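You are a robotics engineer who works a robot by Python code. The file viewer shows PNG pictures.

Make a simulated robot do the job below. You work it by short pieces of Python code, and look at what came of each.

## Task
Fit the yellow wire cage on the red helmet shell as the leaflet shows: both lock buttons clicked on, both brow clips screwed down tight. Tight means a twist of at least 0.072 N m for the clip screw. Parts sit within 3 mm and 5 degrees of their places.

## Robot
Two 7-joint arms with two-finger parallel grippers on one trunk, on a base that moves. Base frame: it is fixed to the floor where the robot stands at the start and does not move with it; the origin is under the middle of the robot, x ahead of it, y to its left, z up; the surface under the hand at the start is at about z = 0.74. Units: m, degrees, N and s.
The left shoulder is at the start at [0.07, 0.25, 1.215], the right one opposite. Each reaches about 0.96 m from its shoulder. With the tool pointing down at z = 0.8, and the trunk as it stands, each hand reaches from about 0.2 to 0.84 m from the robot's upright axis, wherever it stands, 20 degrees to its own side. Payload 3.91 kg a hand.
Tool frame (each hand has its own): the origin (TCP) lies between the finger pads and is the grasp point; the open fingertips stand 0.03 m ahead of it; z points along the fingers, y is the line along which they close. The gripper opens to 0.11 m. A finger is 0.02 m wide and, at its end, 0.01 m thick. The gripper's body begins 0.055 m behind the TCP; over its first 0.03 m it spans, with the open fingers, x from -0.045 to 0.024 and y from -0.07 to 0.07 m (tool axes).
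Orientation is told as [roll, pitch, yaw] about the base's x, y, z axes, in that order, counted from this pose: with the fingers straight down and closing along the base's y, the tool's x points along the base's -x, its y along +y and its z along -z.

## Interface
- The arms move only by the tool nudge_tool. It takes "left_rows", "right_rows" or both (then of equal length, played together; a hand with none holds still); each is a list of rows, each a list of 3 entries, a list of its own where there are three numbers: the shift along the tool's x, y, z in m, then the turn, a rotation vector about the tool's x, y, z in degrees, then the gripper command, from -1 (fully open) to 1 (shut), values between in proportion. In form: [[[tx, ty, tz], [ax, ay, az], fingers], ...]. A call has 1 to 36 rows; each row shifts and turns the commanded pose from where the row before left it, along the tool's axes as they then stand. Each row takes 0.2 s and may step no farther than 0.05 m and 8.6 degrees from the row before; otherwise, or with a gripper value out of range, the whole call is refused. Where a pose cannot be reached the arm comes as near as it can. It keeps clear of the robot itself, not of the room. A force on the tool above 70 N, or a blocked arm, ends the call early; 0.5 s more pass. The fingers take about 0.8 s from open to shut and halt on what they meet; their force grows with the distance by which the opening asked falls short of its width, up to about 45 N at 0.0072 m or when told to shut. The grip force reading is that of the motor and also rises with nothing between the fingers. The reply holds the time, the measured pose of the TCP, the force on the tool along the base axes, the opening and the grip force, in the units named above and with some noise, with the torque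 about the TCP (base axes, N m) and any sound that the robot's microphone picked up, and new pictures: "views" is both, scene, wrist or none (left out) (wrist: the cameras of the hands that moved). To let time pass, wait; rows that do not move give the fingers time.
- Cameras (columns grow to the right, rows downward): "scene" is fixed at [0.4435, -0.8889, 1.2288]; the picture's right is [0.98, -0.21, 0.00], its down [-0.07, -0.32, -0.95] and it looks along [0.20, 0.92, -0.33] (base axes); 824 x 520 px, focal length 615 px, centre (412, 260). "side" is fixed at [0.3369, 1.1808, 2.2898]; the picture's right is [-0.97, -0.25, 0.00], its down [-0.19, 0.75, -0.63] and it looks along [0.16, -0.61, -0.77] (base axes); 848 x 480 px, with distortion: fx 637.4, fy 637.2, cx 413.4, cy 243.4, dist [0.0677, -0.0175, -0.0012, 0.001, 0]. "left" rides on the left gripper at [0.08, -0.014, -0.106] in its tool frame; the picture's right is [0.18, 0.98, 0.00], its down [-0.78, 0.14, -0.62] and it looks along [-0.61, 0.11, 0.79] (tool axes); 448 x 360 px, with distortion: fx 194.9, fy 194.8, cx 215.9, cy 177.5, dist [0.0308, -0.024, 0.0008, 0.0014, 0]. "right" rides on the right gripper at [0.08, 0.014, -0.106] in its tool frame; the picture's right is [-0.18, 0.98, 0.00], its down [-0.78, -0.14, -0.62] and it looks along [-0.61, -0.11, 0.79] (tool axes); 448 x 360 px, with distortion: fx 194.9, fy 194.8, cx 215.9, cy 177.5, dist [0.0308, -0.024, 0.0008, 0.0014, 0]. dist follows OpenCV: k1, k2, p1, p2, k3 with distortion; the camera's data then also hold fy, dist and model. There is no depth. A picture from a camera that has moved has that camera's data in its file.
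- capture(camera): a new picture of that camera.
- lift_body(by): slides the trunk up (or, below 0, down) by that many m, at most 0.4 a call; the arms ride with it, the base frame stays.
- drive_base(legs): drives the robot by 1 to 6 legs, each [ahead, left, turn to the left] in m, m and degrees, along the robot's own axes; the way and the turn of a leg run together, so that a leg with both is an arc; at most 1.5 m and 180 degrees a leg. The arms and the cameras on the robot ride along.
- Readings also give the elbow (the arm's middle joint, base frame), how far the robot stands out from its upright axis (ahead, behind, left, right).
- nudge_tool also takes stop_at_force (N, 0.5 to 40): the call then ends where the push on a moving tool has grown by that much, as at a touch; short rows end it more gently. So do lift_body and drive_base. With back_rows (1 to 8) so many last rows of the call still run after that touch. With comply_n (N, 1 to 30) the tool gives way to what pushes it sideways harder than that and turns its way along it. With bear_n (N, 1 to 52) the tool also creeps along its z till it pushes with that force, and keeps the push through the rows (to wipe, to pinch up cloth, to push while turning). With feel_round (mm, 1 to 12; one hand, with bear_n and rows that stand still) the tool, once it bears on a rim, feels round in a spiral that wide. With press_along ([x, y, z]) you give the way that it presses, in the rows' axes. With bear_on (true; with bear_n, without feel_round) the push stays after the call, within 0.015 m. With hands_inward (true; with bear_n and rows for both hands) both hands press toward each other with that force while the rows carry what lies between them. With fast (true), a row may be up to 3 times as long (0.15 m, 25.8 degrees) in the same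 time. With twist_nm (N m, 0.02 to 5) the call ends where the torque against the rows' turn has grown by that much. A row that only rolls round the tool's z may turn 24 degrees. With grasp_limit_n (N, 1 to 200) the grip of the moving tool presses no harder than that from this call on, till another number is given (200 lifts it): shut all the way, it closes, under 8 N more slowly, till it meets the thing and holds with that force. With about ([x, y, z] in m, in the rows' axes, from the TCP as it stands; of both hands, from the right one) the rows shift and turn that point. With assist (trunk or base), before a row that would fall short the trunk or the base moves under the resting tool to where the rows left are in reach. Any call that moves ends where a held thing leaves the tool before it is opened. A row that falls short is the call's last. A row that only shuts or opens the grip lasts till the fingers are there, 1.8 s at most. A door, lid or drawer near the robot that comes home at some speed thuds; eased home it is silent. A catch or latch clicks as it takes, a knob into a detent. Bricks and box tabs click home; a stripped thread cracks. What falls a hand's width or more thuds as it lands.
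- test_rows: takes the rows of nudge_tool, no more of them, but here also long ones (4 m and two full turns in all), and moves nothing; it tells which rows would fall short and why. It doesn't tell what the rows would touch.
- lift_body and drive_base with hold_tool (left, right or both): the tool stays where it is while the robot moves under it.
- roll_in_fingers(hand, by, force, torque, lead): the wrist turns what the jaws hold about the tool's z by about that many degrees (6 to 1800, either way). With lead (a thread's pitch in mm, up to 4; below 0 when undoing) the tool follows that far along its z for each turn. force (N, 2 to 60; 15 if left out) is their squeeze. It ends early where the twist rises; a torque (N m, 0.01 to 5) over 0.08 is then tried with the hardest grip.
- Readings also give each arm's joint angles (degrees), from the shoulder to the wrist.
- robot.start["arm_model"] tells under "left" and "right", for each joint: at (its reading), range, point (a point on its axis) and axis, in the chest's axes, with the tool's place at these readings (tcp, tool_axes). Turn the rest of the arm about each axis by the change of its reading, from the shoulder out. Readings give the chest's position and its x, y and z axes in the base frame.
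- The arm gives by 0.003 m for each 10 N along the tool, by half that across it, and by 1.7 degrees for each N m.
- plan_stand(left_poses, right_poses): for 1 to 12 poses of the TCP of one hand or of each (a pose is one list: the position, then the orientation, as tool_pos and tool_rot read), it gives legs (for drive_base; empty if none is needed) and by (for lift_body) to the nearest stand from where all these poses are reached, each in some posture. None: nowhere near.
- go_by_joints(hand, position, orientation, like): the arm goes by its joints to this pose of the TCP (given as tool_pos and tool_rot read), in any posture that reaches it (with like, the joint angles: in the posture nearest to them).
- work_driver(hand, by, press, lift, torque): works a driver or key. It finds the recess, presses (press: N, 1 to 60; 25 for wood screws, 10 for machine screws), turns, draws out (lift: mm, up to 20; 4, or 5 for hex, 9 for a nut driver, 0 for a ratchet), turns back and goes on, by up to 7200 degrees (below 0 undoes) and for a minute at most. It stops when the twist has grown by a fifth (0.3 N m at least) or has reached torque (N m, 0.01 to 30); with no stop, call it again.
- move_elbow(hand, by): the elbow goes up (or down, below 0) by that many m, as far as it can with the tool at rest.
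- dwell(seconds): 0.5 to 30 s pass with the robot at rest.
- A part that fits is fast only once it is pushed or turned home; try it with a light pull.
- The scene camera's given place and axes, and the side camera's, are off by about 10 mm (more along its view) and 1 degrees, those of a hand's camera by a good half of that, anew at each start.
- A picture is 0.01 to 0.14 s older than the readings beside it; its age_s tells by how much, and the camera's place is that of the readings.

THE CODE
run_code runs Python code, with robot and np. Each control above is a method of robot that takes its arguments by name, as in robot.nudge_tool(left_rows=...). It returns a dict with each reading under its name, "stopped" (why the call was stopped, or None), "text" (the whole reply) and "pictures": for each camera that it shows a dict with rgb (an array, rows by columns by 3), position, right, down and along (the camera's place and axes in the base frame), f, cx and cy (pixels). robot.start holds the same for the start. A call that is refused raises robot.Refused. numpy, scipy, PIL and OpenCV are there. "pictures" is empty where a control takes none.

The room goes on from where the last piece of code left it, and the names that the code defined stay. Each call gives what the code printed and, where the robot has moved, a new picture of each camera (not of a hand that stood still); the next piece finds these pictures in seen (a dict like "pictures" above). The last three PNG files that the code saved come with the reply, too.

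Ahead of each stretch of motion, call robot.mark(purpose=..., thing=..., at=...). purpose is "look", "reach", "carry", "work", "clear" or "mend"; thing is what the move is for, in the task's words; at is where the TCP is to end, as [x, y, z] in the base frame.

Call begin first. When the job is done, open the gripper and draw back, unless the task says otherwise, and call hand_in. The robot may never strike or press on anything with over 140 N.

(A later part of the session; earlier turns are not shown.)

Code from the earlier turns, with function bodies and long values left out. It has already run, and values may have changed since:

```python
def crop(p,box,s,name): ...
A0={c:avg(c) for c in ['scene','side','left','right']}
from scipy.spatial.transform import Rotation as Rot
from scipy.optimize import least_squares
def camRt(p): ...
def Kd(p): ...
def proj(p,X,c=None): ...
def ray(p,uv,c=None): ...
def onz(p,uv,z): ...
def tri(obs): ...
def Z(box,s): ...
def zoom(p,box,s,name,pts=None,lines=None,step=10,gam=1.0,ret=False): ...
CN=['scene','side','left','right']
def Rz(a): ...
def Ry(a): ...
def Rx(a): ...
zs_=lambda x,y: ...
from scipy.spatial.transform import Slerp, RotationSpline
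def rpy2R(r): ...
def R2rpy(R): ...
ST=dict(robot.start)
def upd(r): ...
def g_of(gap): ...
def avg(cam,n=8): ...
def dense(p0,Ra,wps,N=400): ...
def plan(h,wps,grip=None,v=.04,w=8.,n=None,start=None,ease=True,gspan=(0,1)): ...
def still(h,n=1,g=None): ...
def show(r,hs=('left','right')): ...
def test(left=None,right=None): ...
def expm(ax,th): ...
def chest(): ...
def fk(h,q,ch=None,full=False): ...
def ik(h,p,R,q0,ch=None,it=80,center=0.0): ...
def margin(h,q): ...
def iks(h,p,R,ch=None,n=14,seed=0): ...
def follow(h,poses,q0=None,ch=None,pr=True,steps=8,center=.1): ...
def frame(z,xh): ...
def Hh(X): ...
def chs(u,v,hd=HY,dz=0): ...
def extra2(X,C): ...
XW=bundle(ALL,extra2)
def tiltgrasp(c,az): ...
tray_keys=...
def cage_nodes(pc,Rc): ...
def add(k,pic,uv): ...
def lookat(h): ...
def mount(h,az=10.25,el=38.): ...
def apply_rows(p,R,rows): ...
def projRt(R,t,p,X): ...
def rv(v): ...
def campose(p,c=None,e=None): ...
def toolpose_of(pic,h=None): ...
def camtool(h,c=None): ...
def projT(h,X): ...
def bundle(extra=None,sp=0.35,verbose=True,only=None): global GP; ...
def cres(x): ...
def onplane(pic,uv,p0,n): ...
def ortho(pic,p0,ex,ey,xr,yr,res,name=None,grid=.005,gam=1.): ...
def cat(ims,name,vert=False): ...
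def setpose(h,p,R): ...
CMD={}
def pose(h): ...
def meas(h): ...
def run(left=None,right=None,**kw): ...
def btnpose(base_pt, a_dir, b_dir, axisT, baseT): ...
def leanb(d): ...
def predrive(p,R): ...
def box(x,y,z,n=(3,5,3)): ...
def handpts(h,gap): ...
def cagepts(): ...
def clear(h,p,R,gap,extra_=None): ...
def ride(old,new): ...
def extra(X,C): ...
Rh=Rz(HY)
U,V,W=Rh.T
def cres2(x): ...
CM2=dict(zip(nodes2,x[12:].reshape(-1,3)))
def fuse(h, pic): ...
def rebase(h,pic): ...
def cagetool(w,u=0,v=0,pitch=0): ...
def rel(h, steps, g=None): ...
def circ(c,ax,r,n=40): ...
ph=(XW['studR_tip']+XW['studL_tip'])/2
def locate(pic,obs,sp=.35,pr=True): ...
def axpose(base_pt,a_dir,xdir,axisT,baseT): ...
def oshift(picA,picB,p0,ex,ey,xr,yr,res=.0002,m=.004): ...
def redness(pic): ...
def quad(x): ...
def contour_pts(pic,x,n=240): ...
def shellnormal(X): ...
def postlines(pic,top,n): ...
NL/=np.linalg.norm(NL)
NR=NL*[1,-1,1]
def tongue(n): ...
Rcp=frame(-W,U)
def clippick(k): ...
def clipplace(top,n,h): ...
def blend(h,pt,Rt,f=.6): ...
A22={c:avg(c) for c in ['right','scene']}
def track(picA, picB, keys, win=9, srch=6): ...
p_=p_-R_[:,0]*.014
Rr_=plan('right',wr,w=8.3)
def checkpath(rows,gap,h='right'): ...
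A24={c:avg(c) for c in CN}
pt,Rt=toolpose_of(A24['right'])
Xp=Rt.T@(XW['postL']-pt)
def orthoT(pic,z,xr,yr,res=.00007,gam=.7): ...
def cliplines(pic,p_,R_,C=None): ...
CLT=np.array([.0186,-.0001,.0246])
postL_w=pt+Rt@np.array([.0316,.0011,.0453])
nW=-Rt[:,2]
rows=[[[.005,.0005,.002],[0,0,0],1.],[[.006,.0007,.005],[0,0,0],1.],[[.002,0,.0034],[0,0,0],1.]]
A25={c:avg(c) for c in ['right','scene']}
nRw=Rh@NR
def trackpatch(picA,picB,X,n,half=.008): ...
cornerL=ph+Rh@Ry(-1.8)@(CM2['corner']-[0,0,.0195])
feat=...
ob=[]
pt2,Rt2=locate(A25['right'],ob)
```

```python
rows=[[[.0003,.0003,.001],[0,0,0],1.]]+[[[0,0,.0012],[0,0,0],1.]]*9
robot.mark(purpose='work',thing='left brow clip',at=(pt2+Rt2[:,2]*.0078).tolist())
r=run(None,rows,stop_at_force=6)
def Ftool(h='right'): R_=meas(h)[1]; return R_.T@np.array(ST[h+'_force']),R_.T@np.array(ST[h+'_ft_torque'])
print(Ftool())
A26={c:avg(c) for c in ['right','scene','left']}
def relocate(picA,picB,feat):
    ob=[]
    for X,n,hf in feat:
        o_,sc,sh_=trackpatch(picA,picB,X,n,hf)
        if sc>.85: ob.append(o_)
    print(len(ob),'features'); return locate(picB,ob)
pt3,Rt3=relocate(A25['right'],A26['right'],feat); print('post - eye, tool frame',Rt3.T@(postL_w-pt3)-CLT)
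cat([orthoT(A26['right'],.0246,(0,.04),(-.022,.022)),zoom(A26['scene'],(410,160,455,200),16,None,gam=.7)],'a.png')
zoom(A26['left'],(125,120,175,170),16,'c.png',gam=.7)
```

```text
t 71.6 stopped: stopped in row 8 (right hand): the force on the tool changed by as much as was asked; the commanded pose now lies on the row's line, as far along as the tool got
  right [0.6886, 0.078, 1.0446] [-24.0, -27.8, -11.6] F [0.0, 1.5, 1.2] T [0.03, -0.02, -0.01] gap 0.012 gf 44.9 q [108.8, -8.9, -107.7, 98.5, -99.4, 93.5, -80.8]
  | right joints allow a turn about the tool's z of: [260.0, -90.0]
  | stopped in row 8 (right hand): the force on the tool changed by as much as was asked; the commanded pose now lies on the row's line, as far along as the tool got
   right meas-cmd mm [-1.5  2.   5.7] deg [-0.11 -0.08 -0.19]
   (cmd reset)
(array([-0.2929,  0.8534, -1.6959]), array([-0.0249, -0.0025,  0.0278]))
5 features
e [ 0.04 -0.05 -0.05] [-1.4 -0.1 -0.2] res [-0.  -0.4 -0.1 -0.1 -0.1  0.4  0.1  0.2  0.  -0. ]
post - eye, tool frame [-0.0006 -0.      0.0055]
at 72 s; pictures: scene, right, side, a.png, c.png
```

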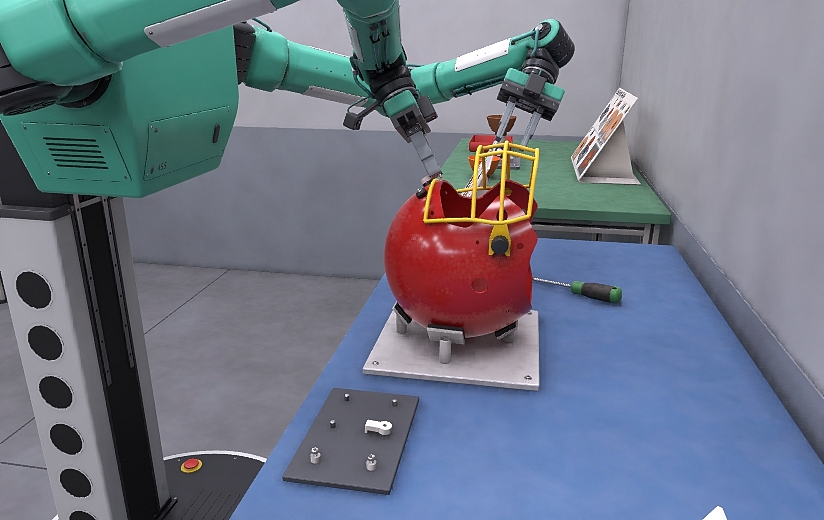

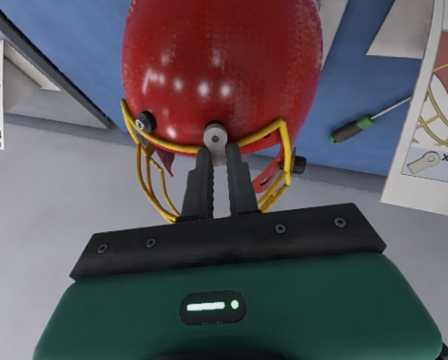

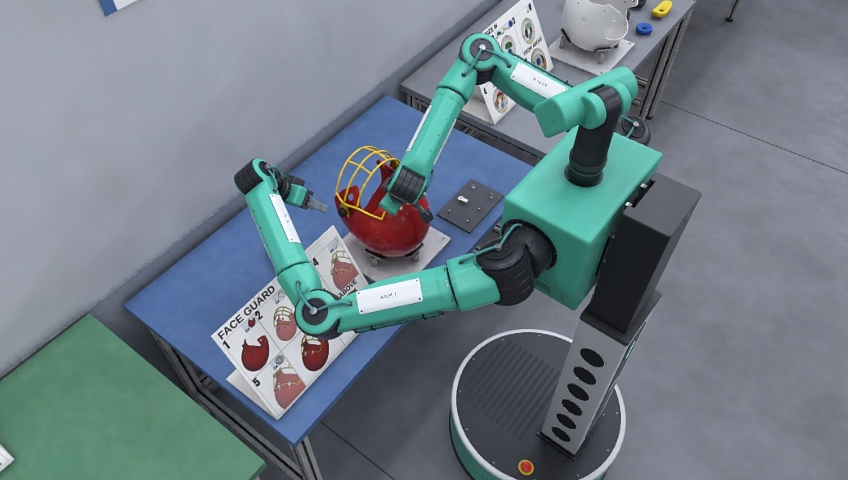

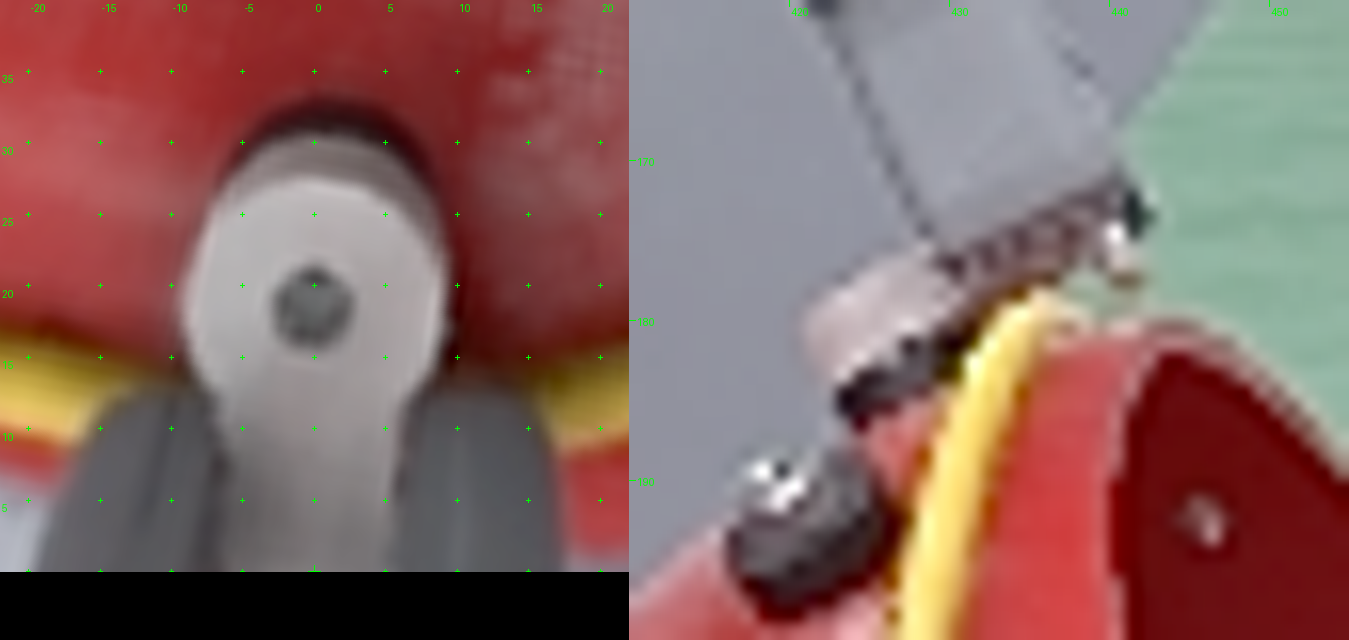

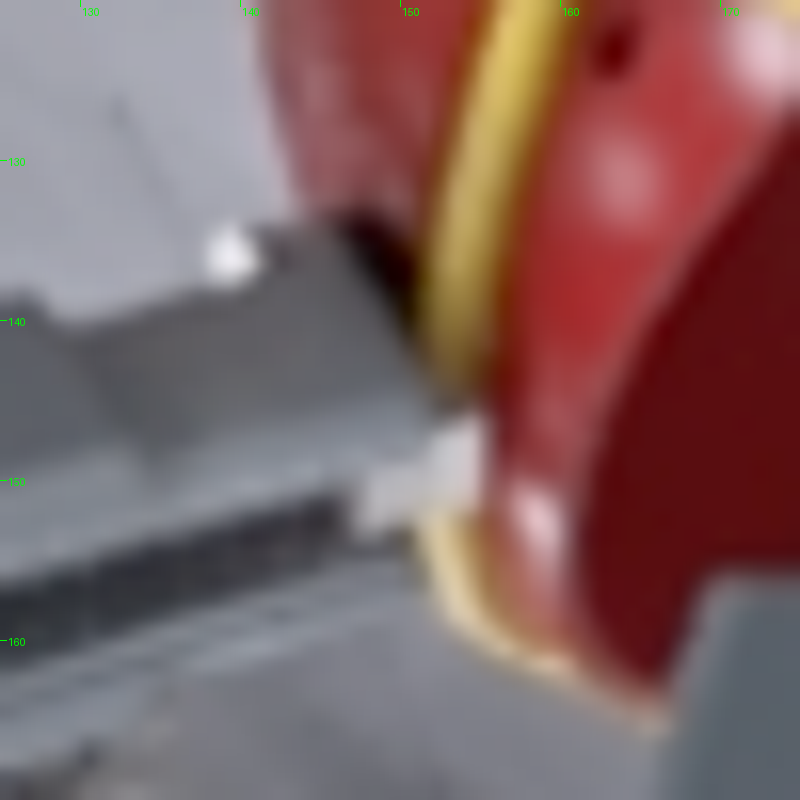

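```python
rows=[[[0,0,.0012],[0,0,0],1.]]*4+still('right',4)
r=run(None,rows)
print(Ftool())
A27={c:avg(c) for c in ['right','scene','left']}
pt3,Rt3=relocate(A25['right'],A27['right'],feat); print('post - eye, tool frame',Rt3.T@(postL_w-pt3)-CLT)
cat([zoom(A_['scene'],(410,165,450,200),16,None,gam=.7) for A_ in (A26,A27)],'a.png')
cat([orthoT(A_['right'],.0246,(0,.04),(-.022,.022)) for A_ in (A26,A27)],'b.png')
```

```text
t 73.3 stopped: None
  right [0.6887, 0.0778, 1.0444] [-24.0, -27.4, -11.6] F [-2.9, 4.3, 9.6] T [0.03, 0.28, -0.07] gap 0.012 gf 45.1 q [108.6, -8.8, -107.7, 98.2, -99.3, 93.4, -81.2]
  | right joints allow a turn about the tool's z of: [260.0, -90.0]
   right meas-cmd mm [-1.5  2.1  3.7] deg [ 0.08  0.39 -0.  ]
(array([ -1.1282,  -0.8449, -10.82  ]), array([ 0.0561,  0.2763, -0.0686]))
5 features
e [-0.01 -0.11 -0.04] [-0.2 -0.4  0.9] res [ 0.  -0.4 -0.1  0.  -0.1  0.3  0.1  0.2 -0.   0.2]
post - eye, tool frame [-0.0008  0.0002  0.0053]
at 73 s; pictures: scene, side, a.png, b.png
```

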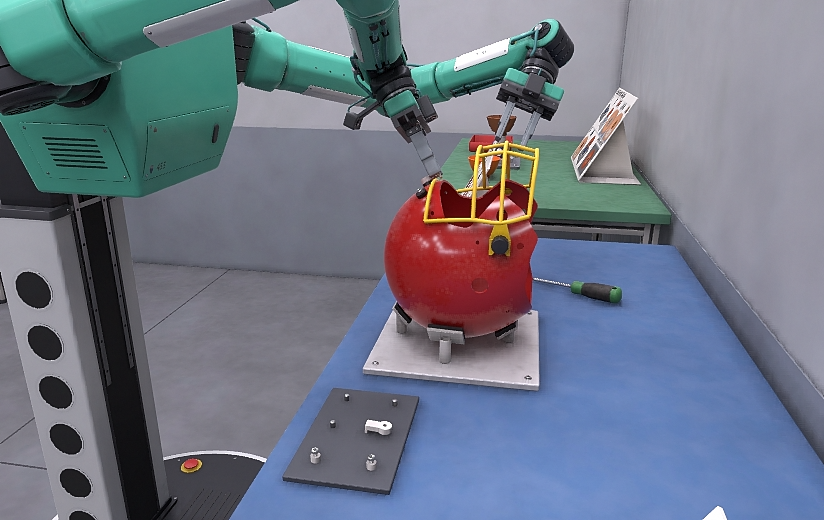

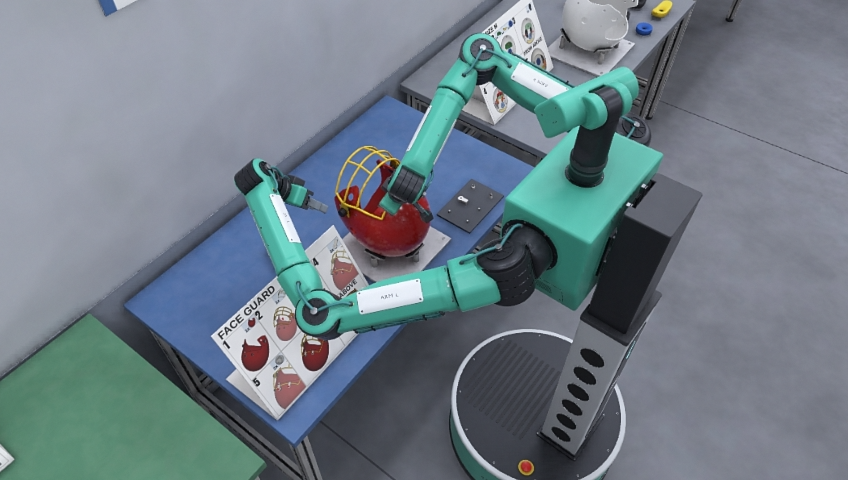

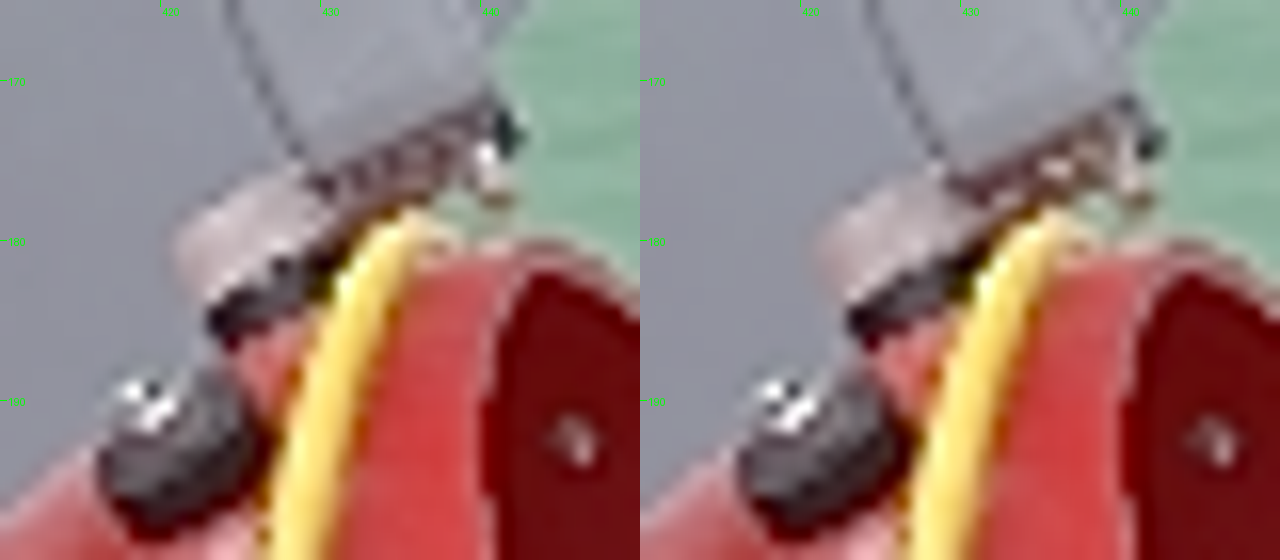

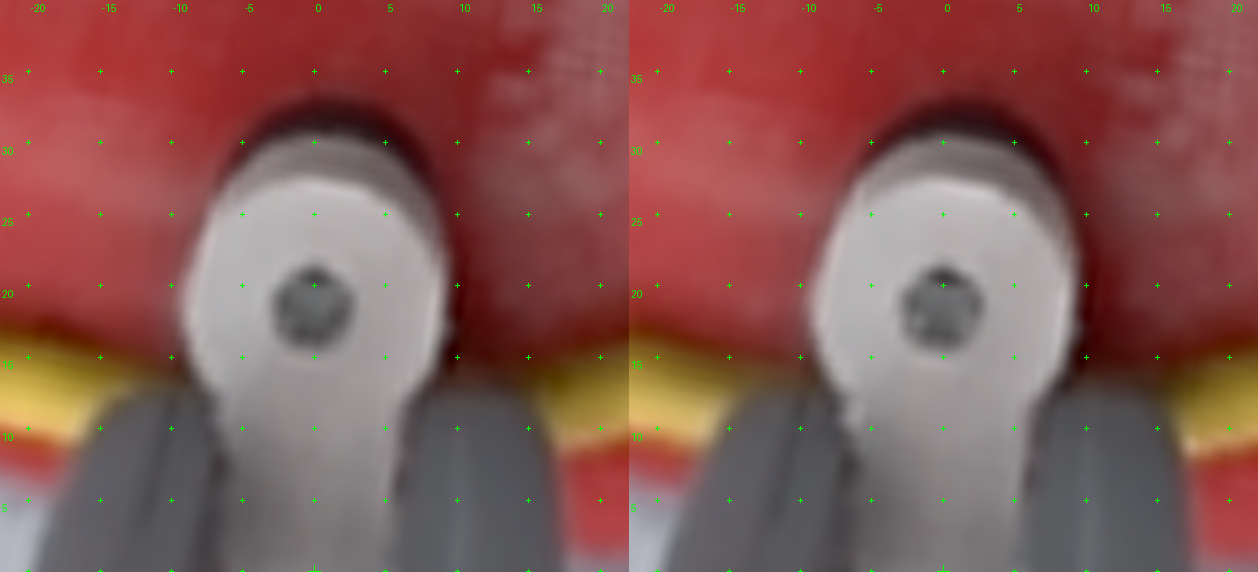

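```python
rows=[[[0,0,-.002],[0,0,0],1.],[[0,0,-.002],[0,0,0],1.],[[0,0,0],[0,0,0],g_of(.021)],[[0,0,-.002],[0,0,0],g_of(.022)],[[0,0,-.008],[0,0,0],g_of(.022)],[[0,0,-.012],[0,0,0],g_of(.024)]]
robot.mark(purpose='clear',thing='left brow clip',at=(pt3-Rt3[:,2]*.022).tolist())
r=run(None,rows)
A28={c:avg(c) for c in ['right','scene','left']}
pt4,Rt4=relocate(A24['right'],A28['right'],feat); Xp=Rt4.T@(postL_w+nW*.0053-pt4); print(Xp)
cat([orthoT(A28['right'],Xp[2],(-.015,.04),(-.025,.025)),zoom(A28['scene'],(410,160,455,200),16,None,gam=.7)],'a.png')
zoom(A28['left'],(125,120,175,170),16,'c.png',gam=.7)
```

```text
t 75.2 stopped: None
  right [0.6807, 0.0886, 1.0619] [-24.0, -27.9, -11.5] F [0.3, 0.1, 1.2] T [-0.03, 0.01, -0.03] gap 0.0238 gf 0.1 q [110.3, -9.6, -105.8, 98.8, -97.7, 95.0, -80.4]
  | right joints allow a turn about the tool's z of: [260.0, -90.0]
   right meas-cmd mm [-0.8  0.3  0.2] deg [-0.02 -0.1   0.1 ]
5 features
e [ 0.01 -0.07 -0.01] [-0.4  0.2  0.4] res [ 0.  -0.3 -0.1 -0.2  0.1  0.3 -0.   0.3  0.   0.1]
[0.0178 0.     0.0464]
at 75 s; pictures: scene, right, side, a.png, c.png
```

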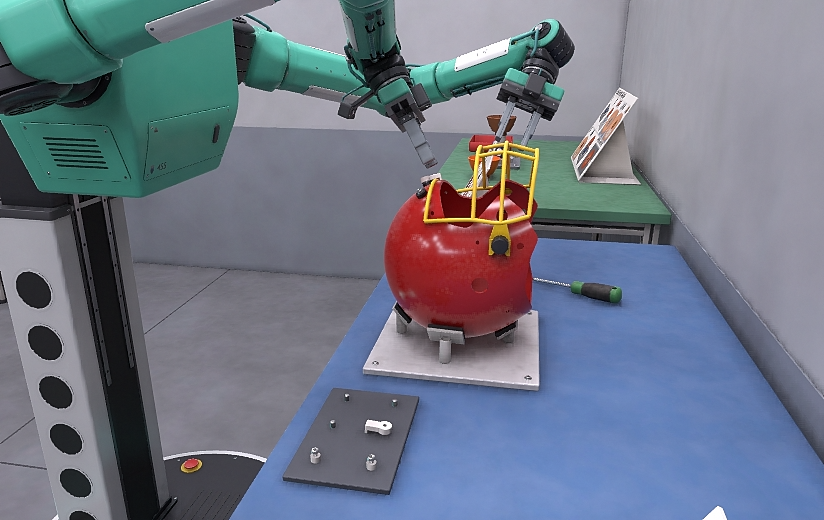

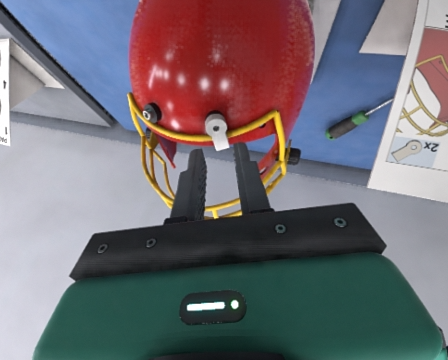

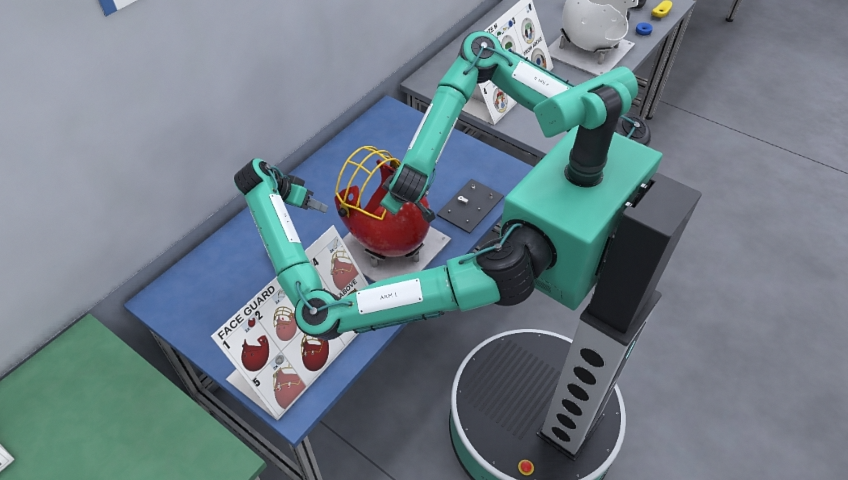

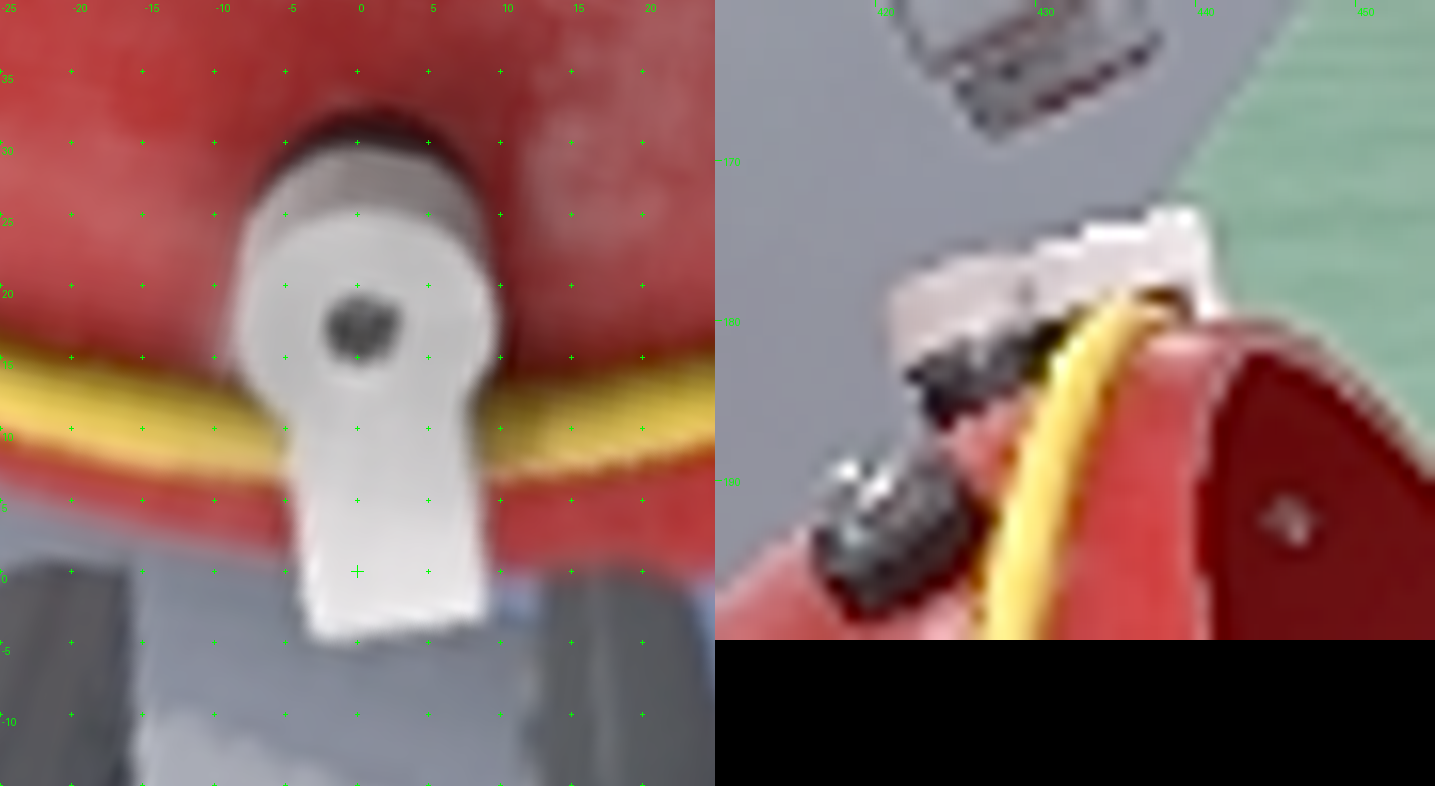

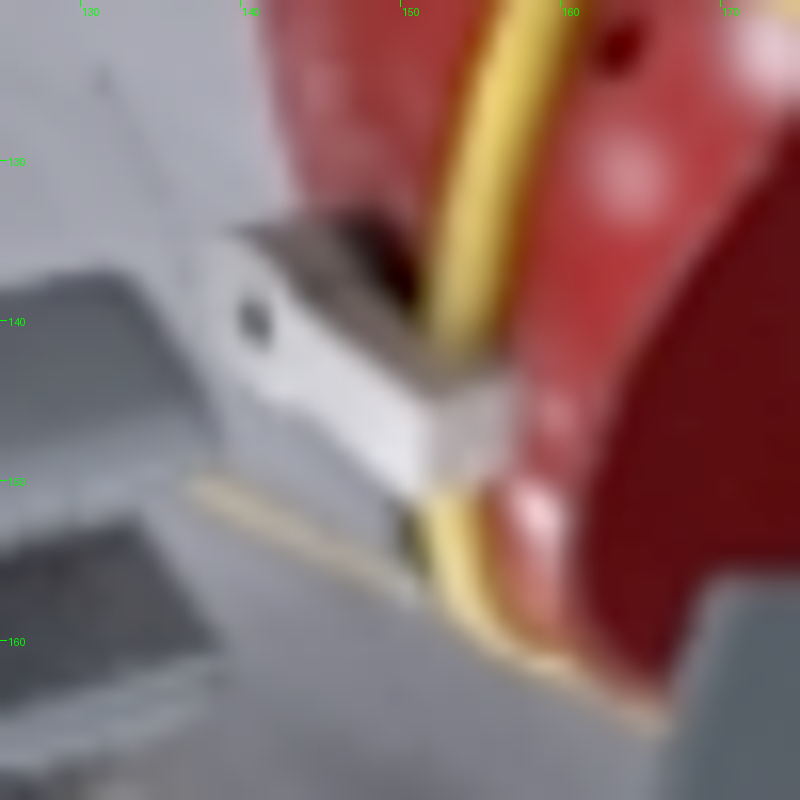

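```python
blend('right',pt4,Rt4,.7); pt,Rt=CMD['right']
pA,_=clippick('clipA_hole')
wr=[(ph+Rh@[-.185,-.01,.125],Slerp([0,1],Rot.from_matrix([Rt,Rz(85)@Rcp]))(.35).as_matrix()),(ph+Rh@[-.20,-.16,.085],Rz(85)@Rcp),(ph+Rh@[-.165,-.27,-.05],Rz(20)@Rcp),(pA+W*.03,Rcp),(pA+W*.001,Rcp)]
Rr_=plan('right',wr,w=8.3); print(len(Rr_)); checkpath(Rr_,.024)
r=robot.test_rows(right_rows=Rr_); print(r['text'])
if 'every row' in r['text']:
    robot.mark(purpose='reach',thing='second brow clip',at=pA.tolist())
    r=run(None,Rr_)
    A29={c:avg(c) for c in ['right','scene']}
    ob=track(A22['right'],A29['right'],['tray_far_right','clipA_hole','pinA','pinB','screwA','screwB','tray_near_left']); print([k for k,_ in ob])
    pt,Rt=locate(A29['right'],ob); print('hole in tool',Rt.T@(XW['clipA_hole']-pt),R2rpy(Rt))
    zoom(A29['right'],(110,60,340,210),6,'a.png',pts=proj(A29['right'],np.array([XW[k] for k in tray_keys]))+.5)
    zoom(A29['scene'],(410,160,455,200),16,'b.png',gam=.7)
```

```text
26
[[0.033 0.039 0.044 0.05  0.054 0.057 0.06  0.064 0.068 0.073 0.079 0.086 0.093 0.1   0.108 0.117 0.115 0.107 0.102 0.102 0.113 0.111 0.106 0.107 0.107 0.107]
 [0.036 0.041 0.048 0.054 0.06  0.064 0.069 0.075 0.081 0.085 0.088 0.091 0.096 0.102 0.112 0.111 0.105 0.106 0.105 0.108 0.117 0.128 0.13  0.141 0.154 0.162]
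 [1.029 1.036 1.043 1.048 1.05  1.051 1.05  1.047 1.044 1.039 1.033 1.027 1.021 1.014 1.004 0.99  0.975 0.957 0.938 0.918 0.898 0.877 0.841 0.803 0.772 0.755]]
every row is in reach
t 81.4 stopped: None
  right [0.5402, -0.2188, 0.7866] [0.1, 0.0, 157.3] F [0.4, 0.4, 0.6] T [0.0, -0.03, 0.02] gap 0.0238 gf 0.0 q [79.1, 44.9, -114.5, 110.1, -110.4, 63.2, 70.7]
  | right joints allow a turn about the tool's z of: [110.0, -250.0]
   right meas-cmd mm [-1.1 -0.   2. ] deg [-0.09  0.04  0.4 ]
['tray_far_right', 'clipA_hole', 'pinA', 'tray_near_left']
e [ 0.01 -0.09  0.11] [ 1.1 -0.5 -0.4] res [-0.1  0.2  0.1  0.1 -0.2 -0.2  0.3 -0.5]
hole in tool [0.018  0.0006 0.027 ] [  0.0375   0.0118 157.2794]
at 81 s; pictures: scene, right, side, a.png, b.png
```

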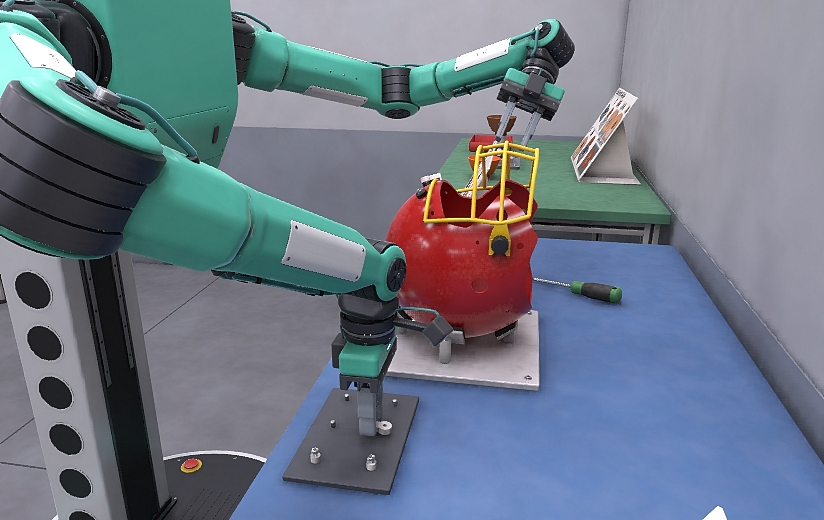

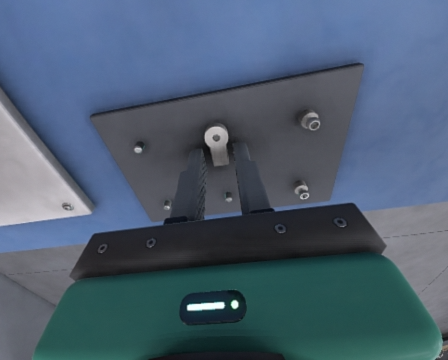

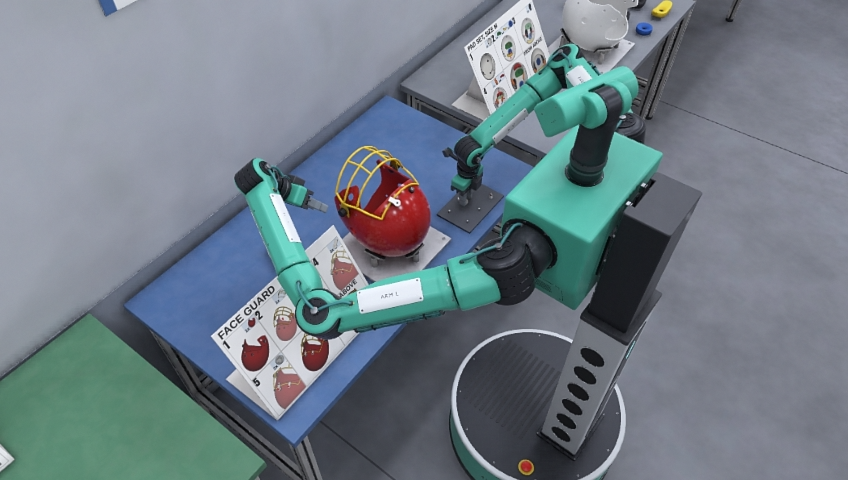

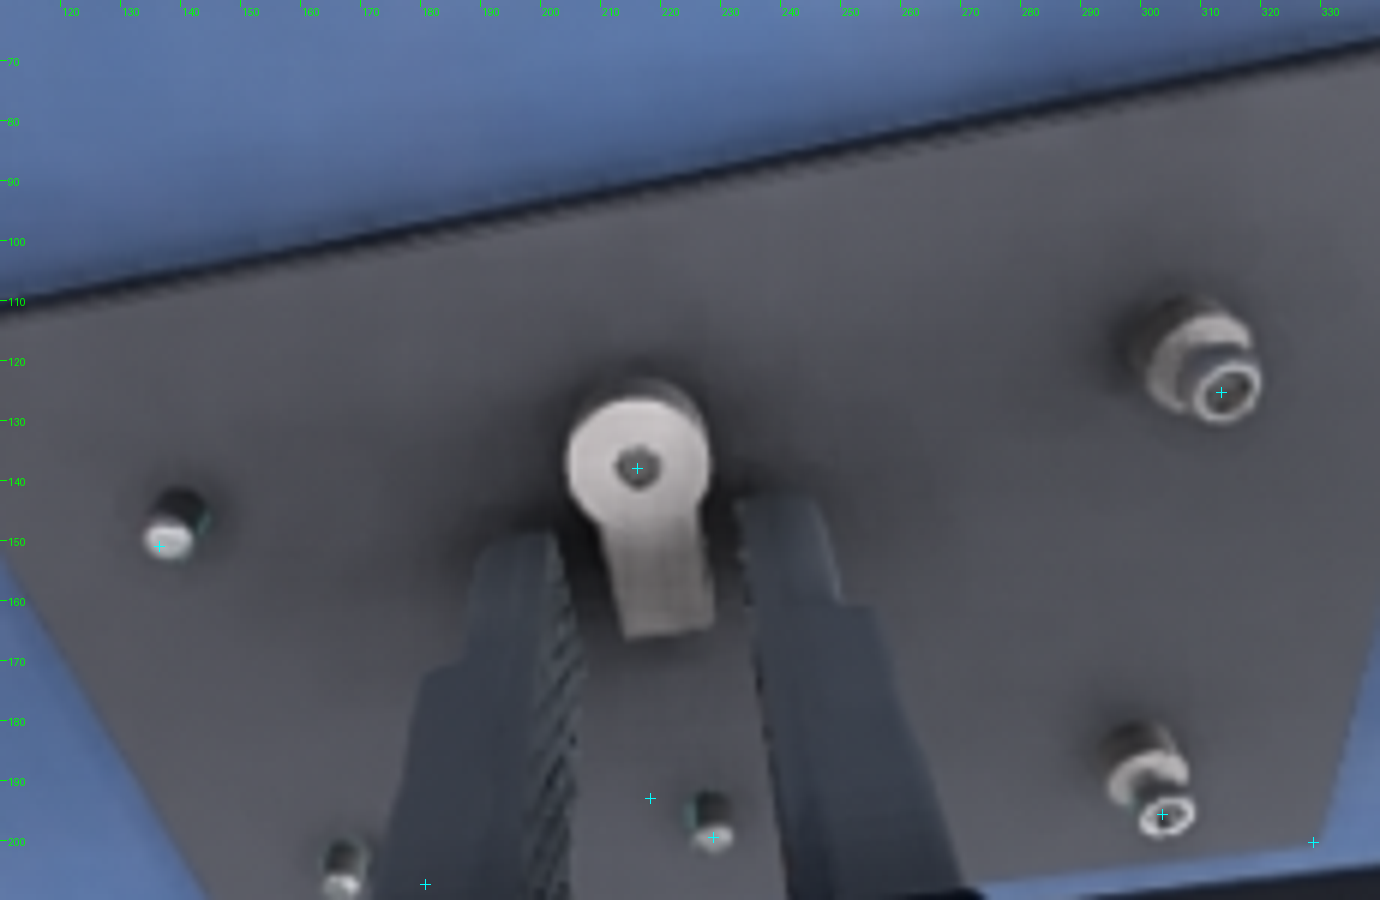

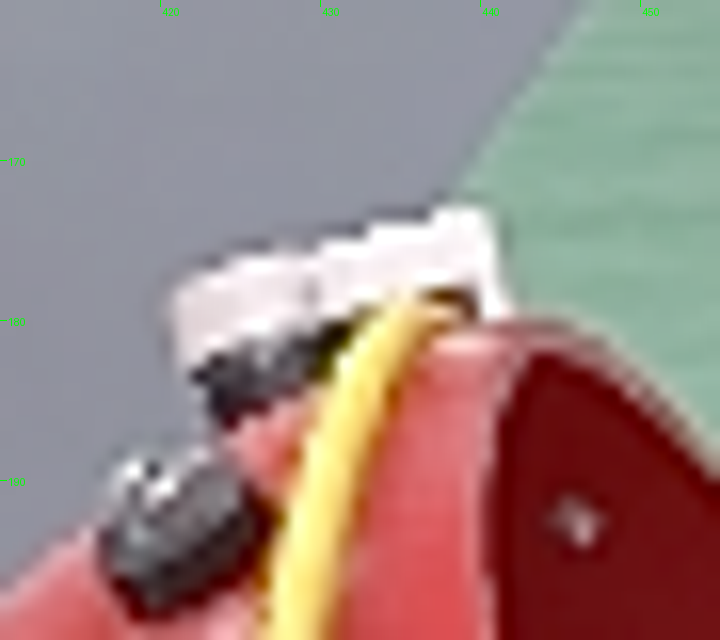

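```python
B0={'right':avg('right')}
import inspect
print(tray_keys)
B0['right']['e']=A29['right'].get('e')
ob=track(A29['right'],B0['right'],tray_keys)
print(ob)
zoom(B0['right'],(100,60,340,300),4,'z.png',lines=cliplines(B0['right'],*toolpose_of(B0['right'])))
```

```text
['tray_far_right', 'tray_far_left', 'tray_near_left', 'tray_near_right', 'clipA_hole', 'clipB_hole', 'screwA', 'screwB', 'pinA', 'btnA_top', 'btnB_top']
[('tray_far_right', array([ 90.5051, 116.7757])), ('tray_near_left', array([328.8894, 200.338 ])), ('tray_near_right', array([362.8249,  65.5791])), ('clipA_hole', array([216.3036, 138.0438])), ('clipB_hole', array([136.6618, 151.0514])), ('screwA', array([303.7812, 195.6846])), ('screwB', array([313.6077, 125.3447])), ('pinA', array([228.9766, 199.5209])), ('btnA_top', array([218.4397, 193.0364]))]
at 81 s; pictures: z.png
```

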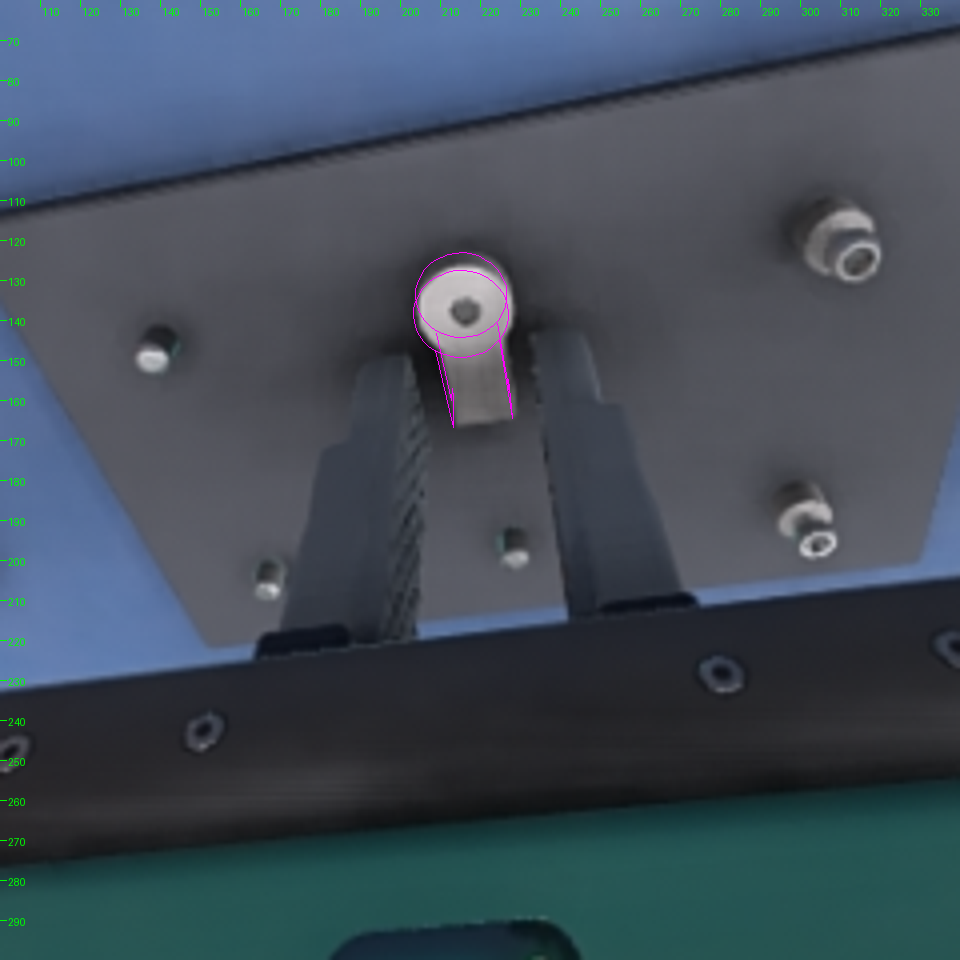

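```python
ob=[o for o in ob if o[0] not in ('clipB_hole','btnA_top','btnB_top')]
pt,Rt=locate(B0['right'],ob)
print(pt,Rt.T@(XW['clipA_hole']-pt), meas('right')[0], CMD['right'][0])
print(projT('right',np.array([CLT])))
```

```text
e [ 0.01 -0.06  0.08] [ 1.2 -0.5 -0.4] res [-0.   0.1  0.  -0.1 -0.  -0.1 -0.   0.   0.  -0.1 -0.  -0.   0.  -0. ]
[ 0.5416 -0.2184  0.7858] [0.018  0.0006 0.027 ] [ 0.5402 -0.2188  0.7866] [ 0.5413 -0.2188  0.7846]
[[215.3036 138.931 ]]
at 81 s; pictures: none, as the robot has not moved
```

```python
p_,R_=CMD['right']
d=R_[:,2]*.0018+R_[:,1]*.0006-R_[:,0]*.0003
robot.mark(purpose='reach',thing='second brow clip',at=(p_+d).tolist())
rows=rel('right',[(d,)],g_of(.019))+still('right',1,g_of(.016))+still('right',2,1.)
r=run(right=rows)
B1={'right':avg('right')}
B1['right']['e']=B0['right']['e']
ob=[o for o in track(A29['right'],B1['right'],tray_keys) if o[0] not in ('clipB_hole','btnA_top','btnB_top')]
pt,Rt=locate(B1['right'],[o for o in ob if o[0]!='clipA_hole'])
print(pt,Rt.T@(XW['clipA_hole']-pt),ob)
zoom(B1['right'],(170,100,270,200),9,'z.png',lines=cliplines(B1['right'],pt,Rt))
```

```text
t 82.4 stopped: None
  right [0.5418, -0.2185, 0.7832] [0.0, -0.2, 157.2] F [-0.2, -0.4, 0.6] T [0.0, -0.01, -0.02] gap 0.0122 gf 44.9 q [78.9, 44.8, -114.5, 109.9, -110.3, 63.1, 70.6]
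  | right joints allow a turn about the tool's z of: [110.0, -250.0]
   right meas-cmd mm [1.  0.7 0.4] deg [0.08 0.18 0.3 ]
e [ 0.01 -0.02  0.11] [ 0.3 -0.9  0.7] res [-0.1  0.3 -0.  -0.1  0.1 -0.1  0.1 -0. ]
[ 0.5416 -0.2181  0.7838] [0.0182 0.0008 0.025 ] [('tray_far_right', array([ 89.124 , 117.4244])), ('tray_near_right', array([365.0519,  65.6887])), ('clipA_hole', array([215.6309, 139.8567])), ('screwA', array([304.6712, 196.8514])), ('screwB', array([315.002 , 126.1804]))]
at 82 s; pictures: scene, right, side, z.png
```

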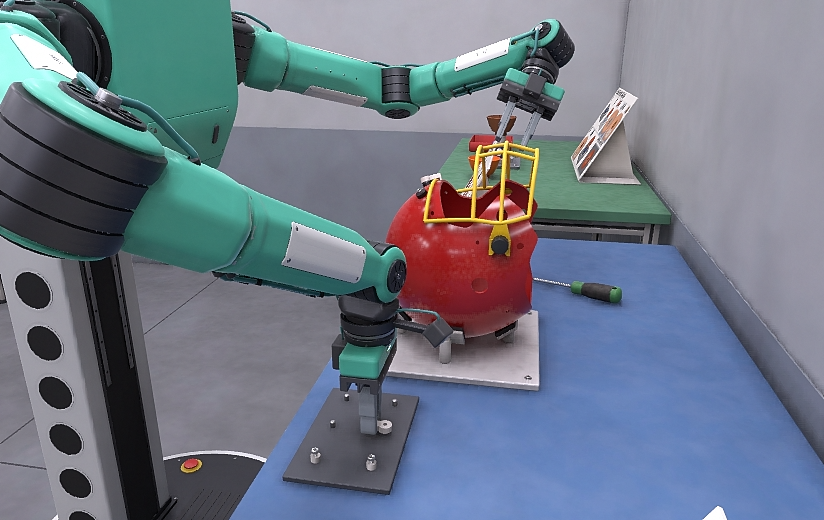

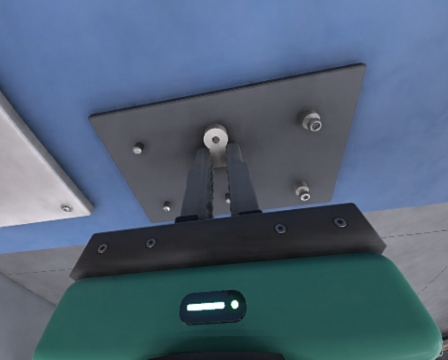

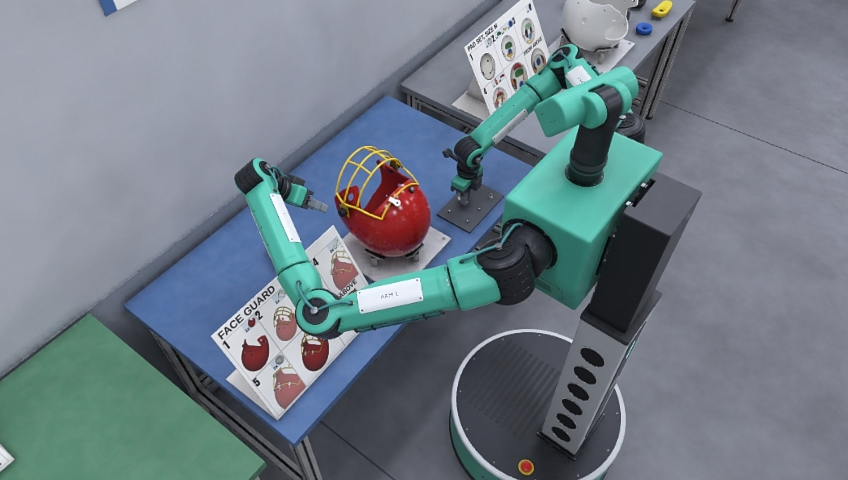

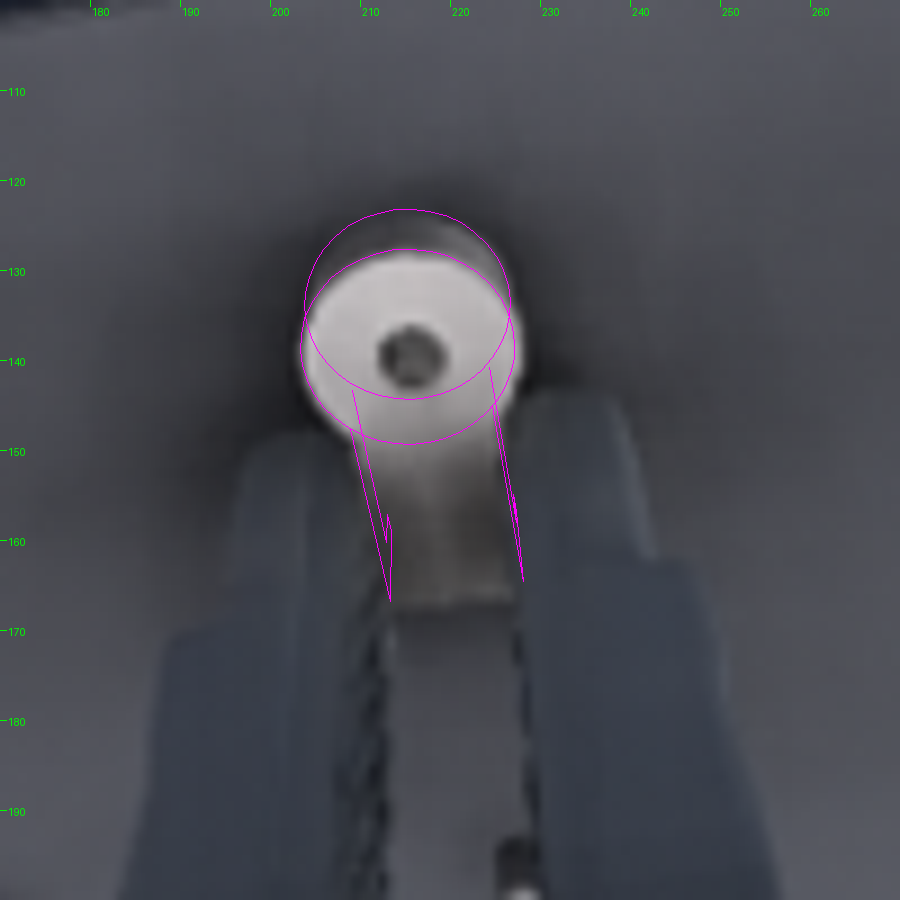

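```python
Rc_,tc_=camtool('right')
def tool_on_z(uv,z):
    f=lambda xy: projT('right',np.array([[xy[0],xy[1],z]]))[0]-np.array(uv)
    s=least_squares(f,[0.01,0],x_scale=.001); return np.array([*s.x,z])
print(tool_on_z((215.7,139.7),.025), tool_on_z((215.7,139.7),.0246))
CLT_L=CLT.copy()
CLT=tool_on_z((215.7,139.7),.0249)
p_,R_=clipplace(XW['postR'],NR,.020); p_-=R_[:,0]*.014
print(Hh(pt),Hh(p_),R2rpy(R_))
blend('right',pt,Rt,.5)
wps=[(pt+W*.025,Rt),(ph+Rh@np.array([-.165,-.255,-.05]),Rz(25)@Rcp),(ph+Rh@np.array([-.19,-.15,.08]),Rz(80)@Rcp),(p_+Rh@NR*.022,R_),(p_,R_)]
rows=plan('right',wps,w=8.3)
print(len(rows)); test(right=rows); checkpath(rows,.012)
```

```text
[0.0177 0.     0.025 ] [0.0179 0.0001 0.0246]
[-0.1476 -0.2842 -0.1764] [-0.1262 -0.053   0.1034] [ 23.8949 -27.7018 -34.7385]
25
every row is in reach
[[0.107 0.104 0.1   0.099 0.097 0.086 0.09  0.097 0.103 0.095 0.089 0.084 0.08  0.076 0.073 0.069 0.066 0.063 0.061 0.058 0.055 0.053 0.049 0.042 0.025]
 [0.155 0.14  0.125 0.119 0.101 0.091 0.092 0.09  0.094 0.101 0.092 0.086 0.082 0.079 0.076 0.073 0.07  0.068 0.065 0.062 0.058 0.055 0.051 0.044 0.027]
 [0.771 0.799 0.833 0.866 0.892 0.914 0.938 0.96  0.98  0.996 1.008 1.013 1.018 1.022 1.026 1.03  1.033 1.036 1.039 1.042 1.044 1.045 1.046 1.043 1.029]]
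at 82 s; pictures: scene, side
```

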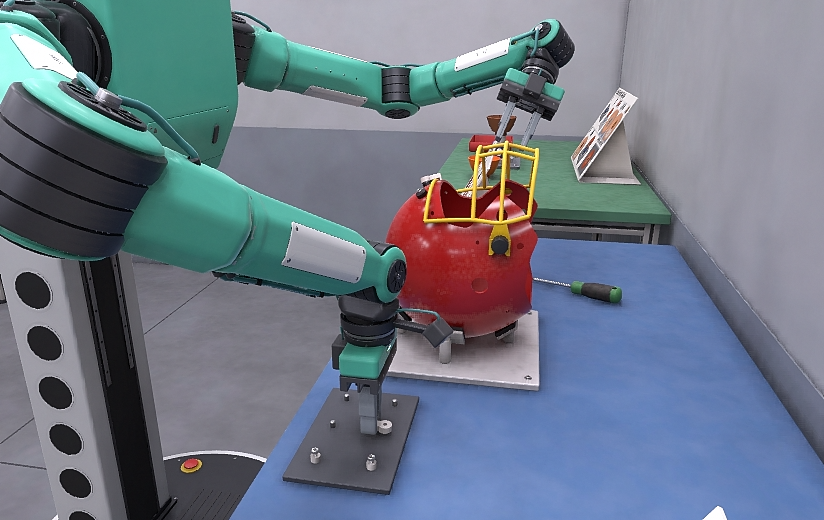

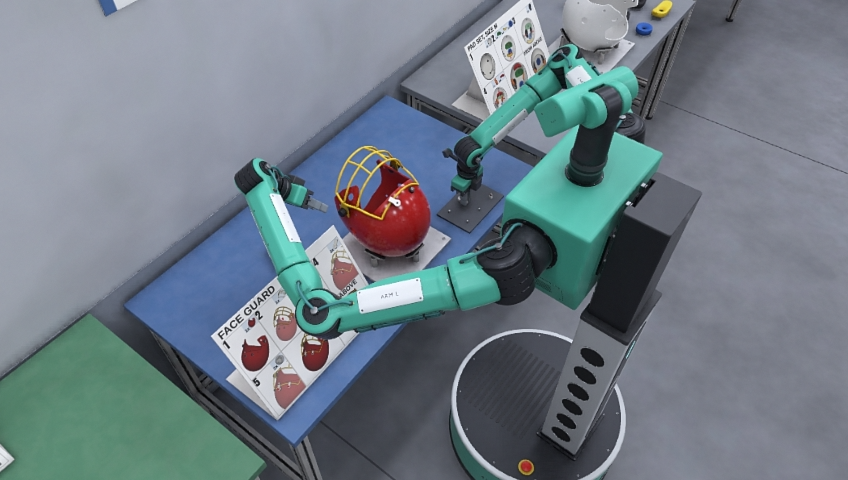

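```python
print(np.round([r_[0] for r_ in rows[:3]],4),np.round([r_[1] for r_ in rows[:3]],2))
assert np.hypot(*rows[0][0][:2])<.0012
robot.mark(purpose='carry',thing='second brow clip',at=p_.tolist())
r=run(right=rows)
B2={'right':avg('right'),'left':avg('left')}
pic=B2['right']
zoom(pic,(140,60,300,220),6,'z.png',lines=postlines(pic,XW['postR'],Rh@NR)+cliplines(pic,*toolpose_of(pic)))
```

```text
[[ 0.0002 -0.0004 -0.0174]
 [-0.0015 -0.0023 -0.0284]
 [-0.0051 -0.009  -0.034 ]] [[-0.04 -0.07 -0.11]
 [-0.    0.01 -4.83]
 [ 0.02  0.08 -8.04]]
t 88.0 stopped: None
  right [0.6524, -0.0149, 1.0649] [24.2, -27.6, -34.9] F [-0.2, -1.0, 0.0] T [0.0, 0.03, 0.02] gap 0.0121 gf 45.4 q [105.5, 25.3, -105.0, 125.1, -119.8, 62.9, -64.6]
  | right joints allow a turn about the tool's z of: [290.0, -160.0]
   right meas-cmd mm [ 0.4 -1.   1.2] deg [ 0.28 -0.07 -0.02]
at 88 s; pictures: scene, right, side, z.png
```

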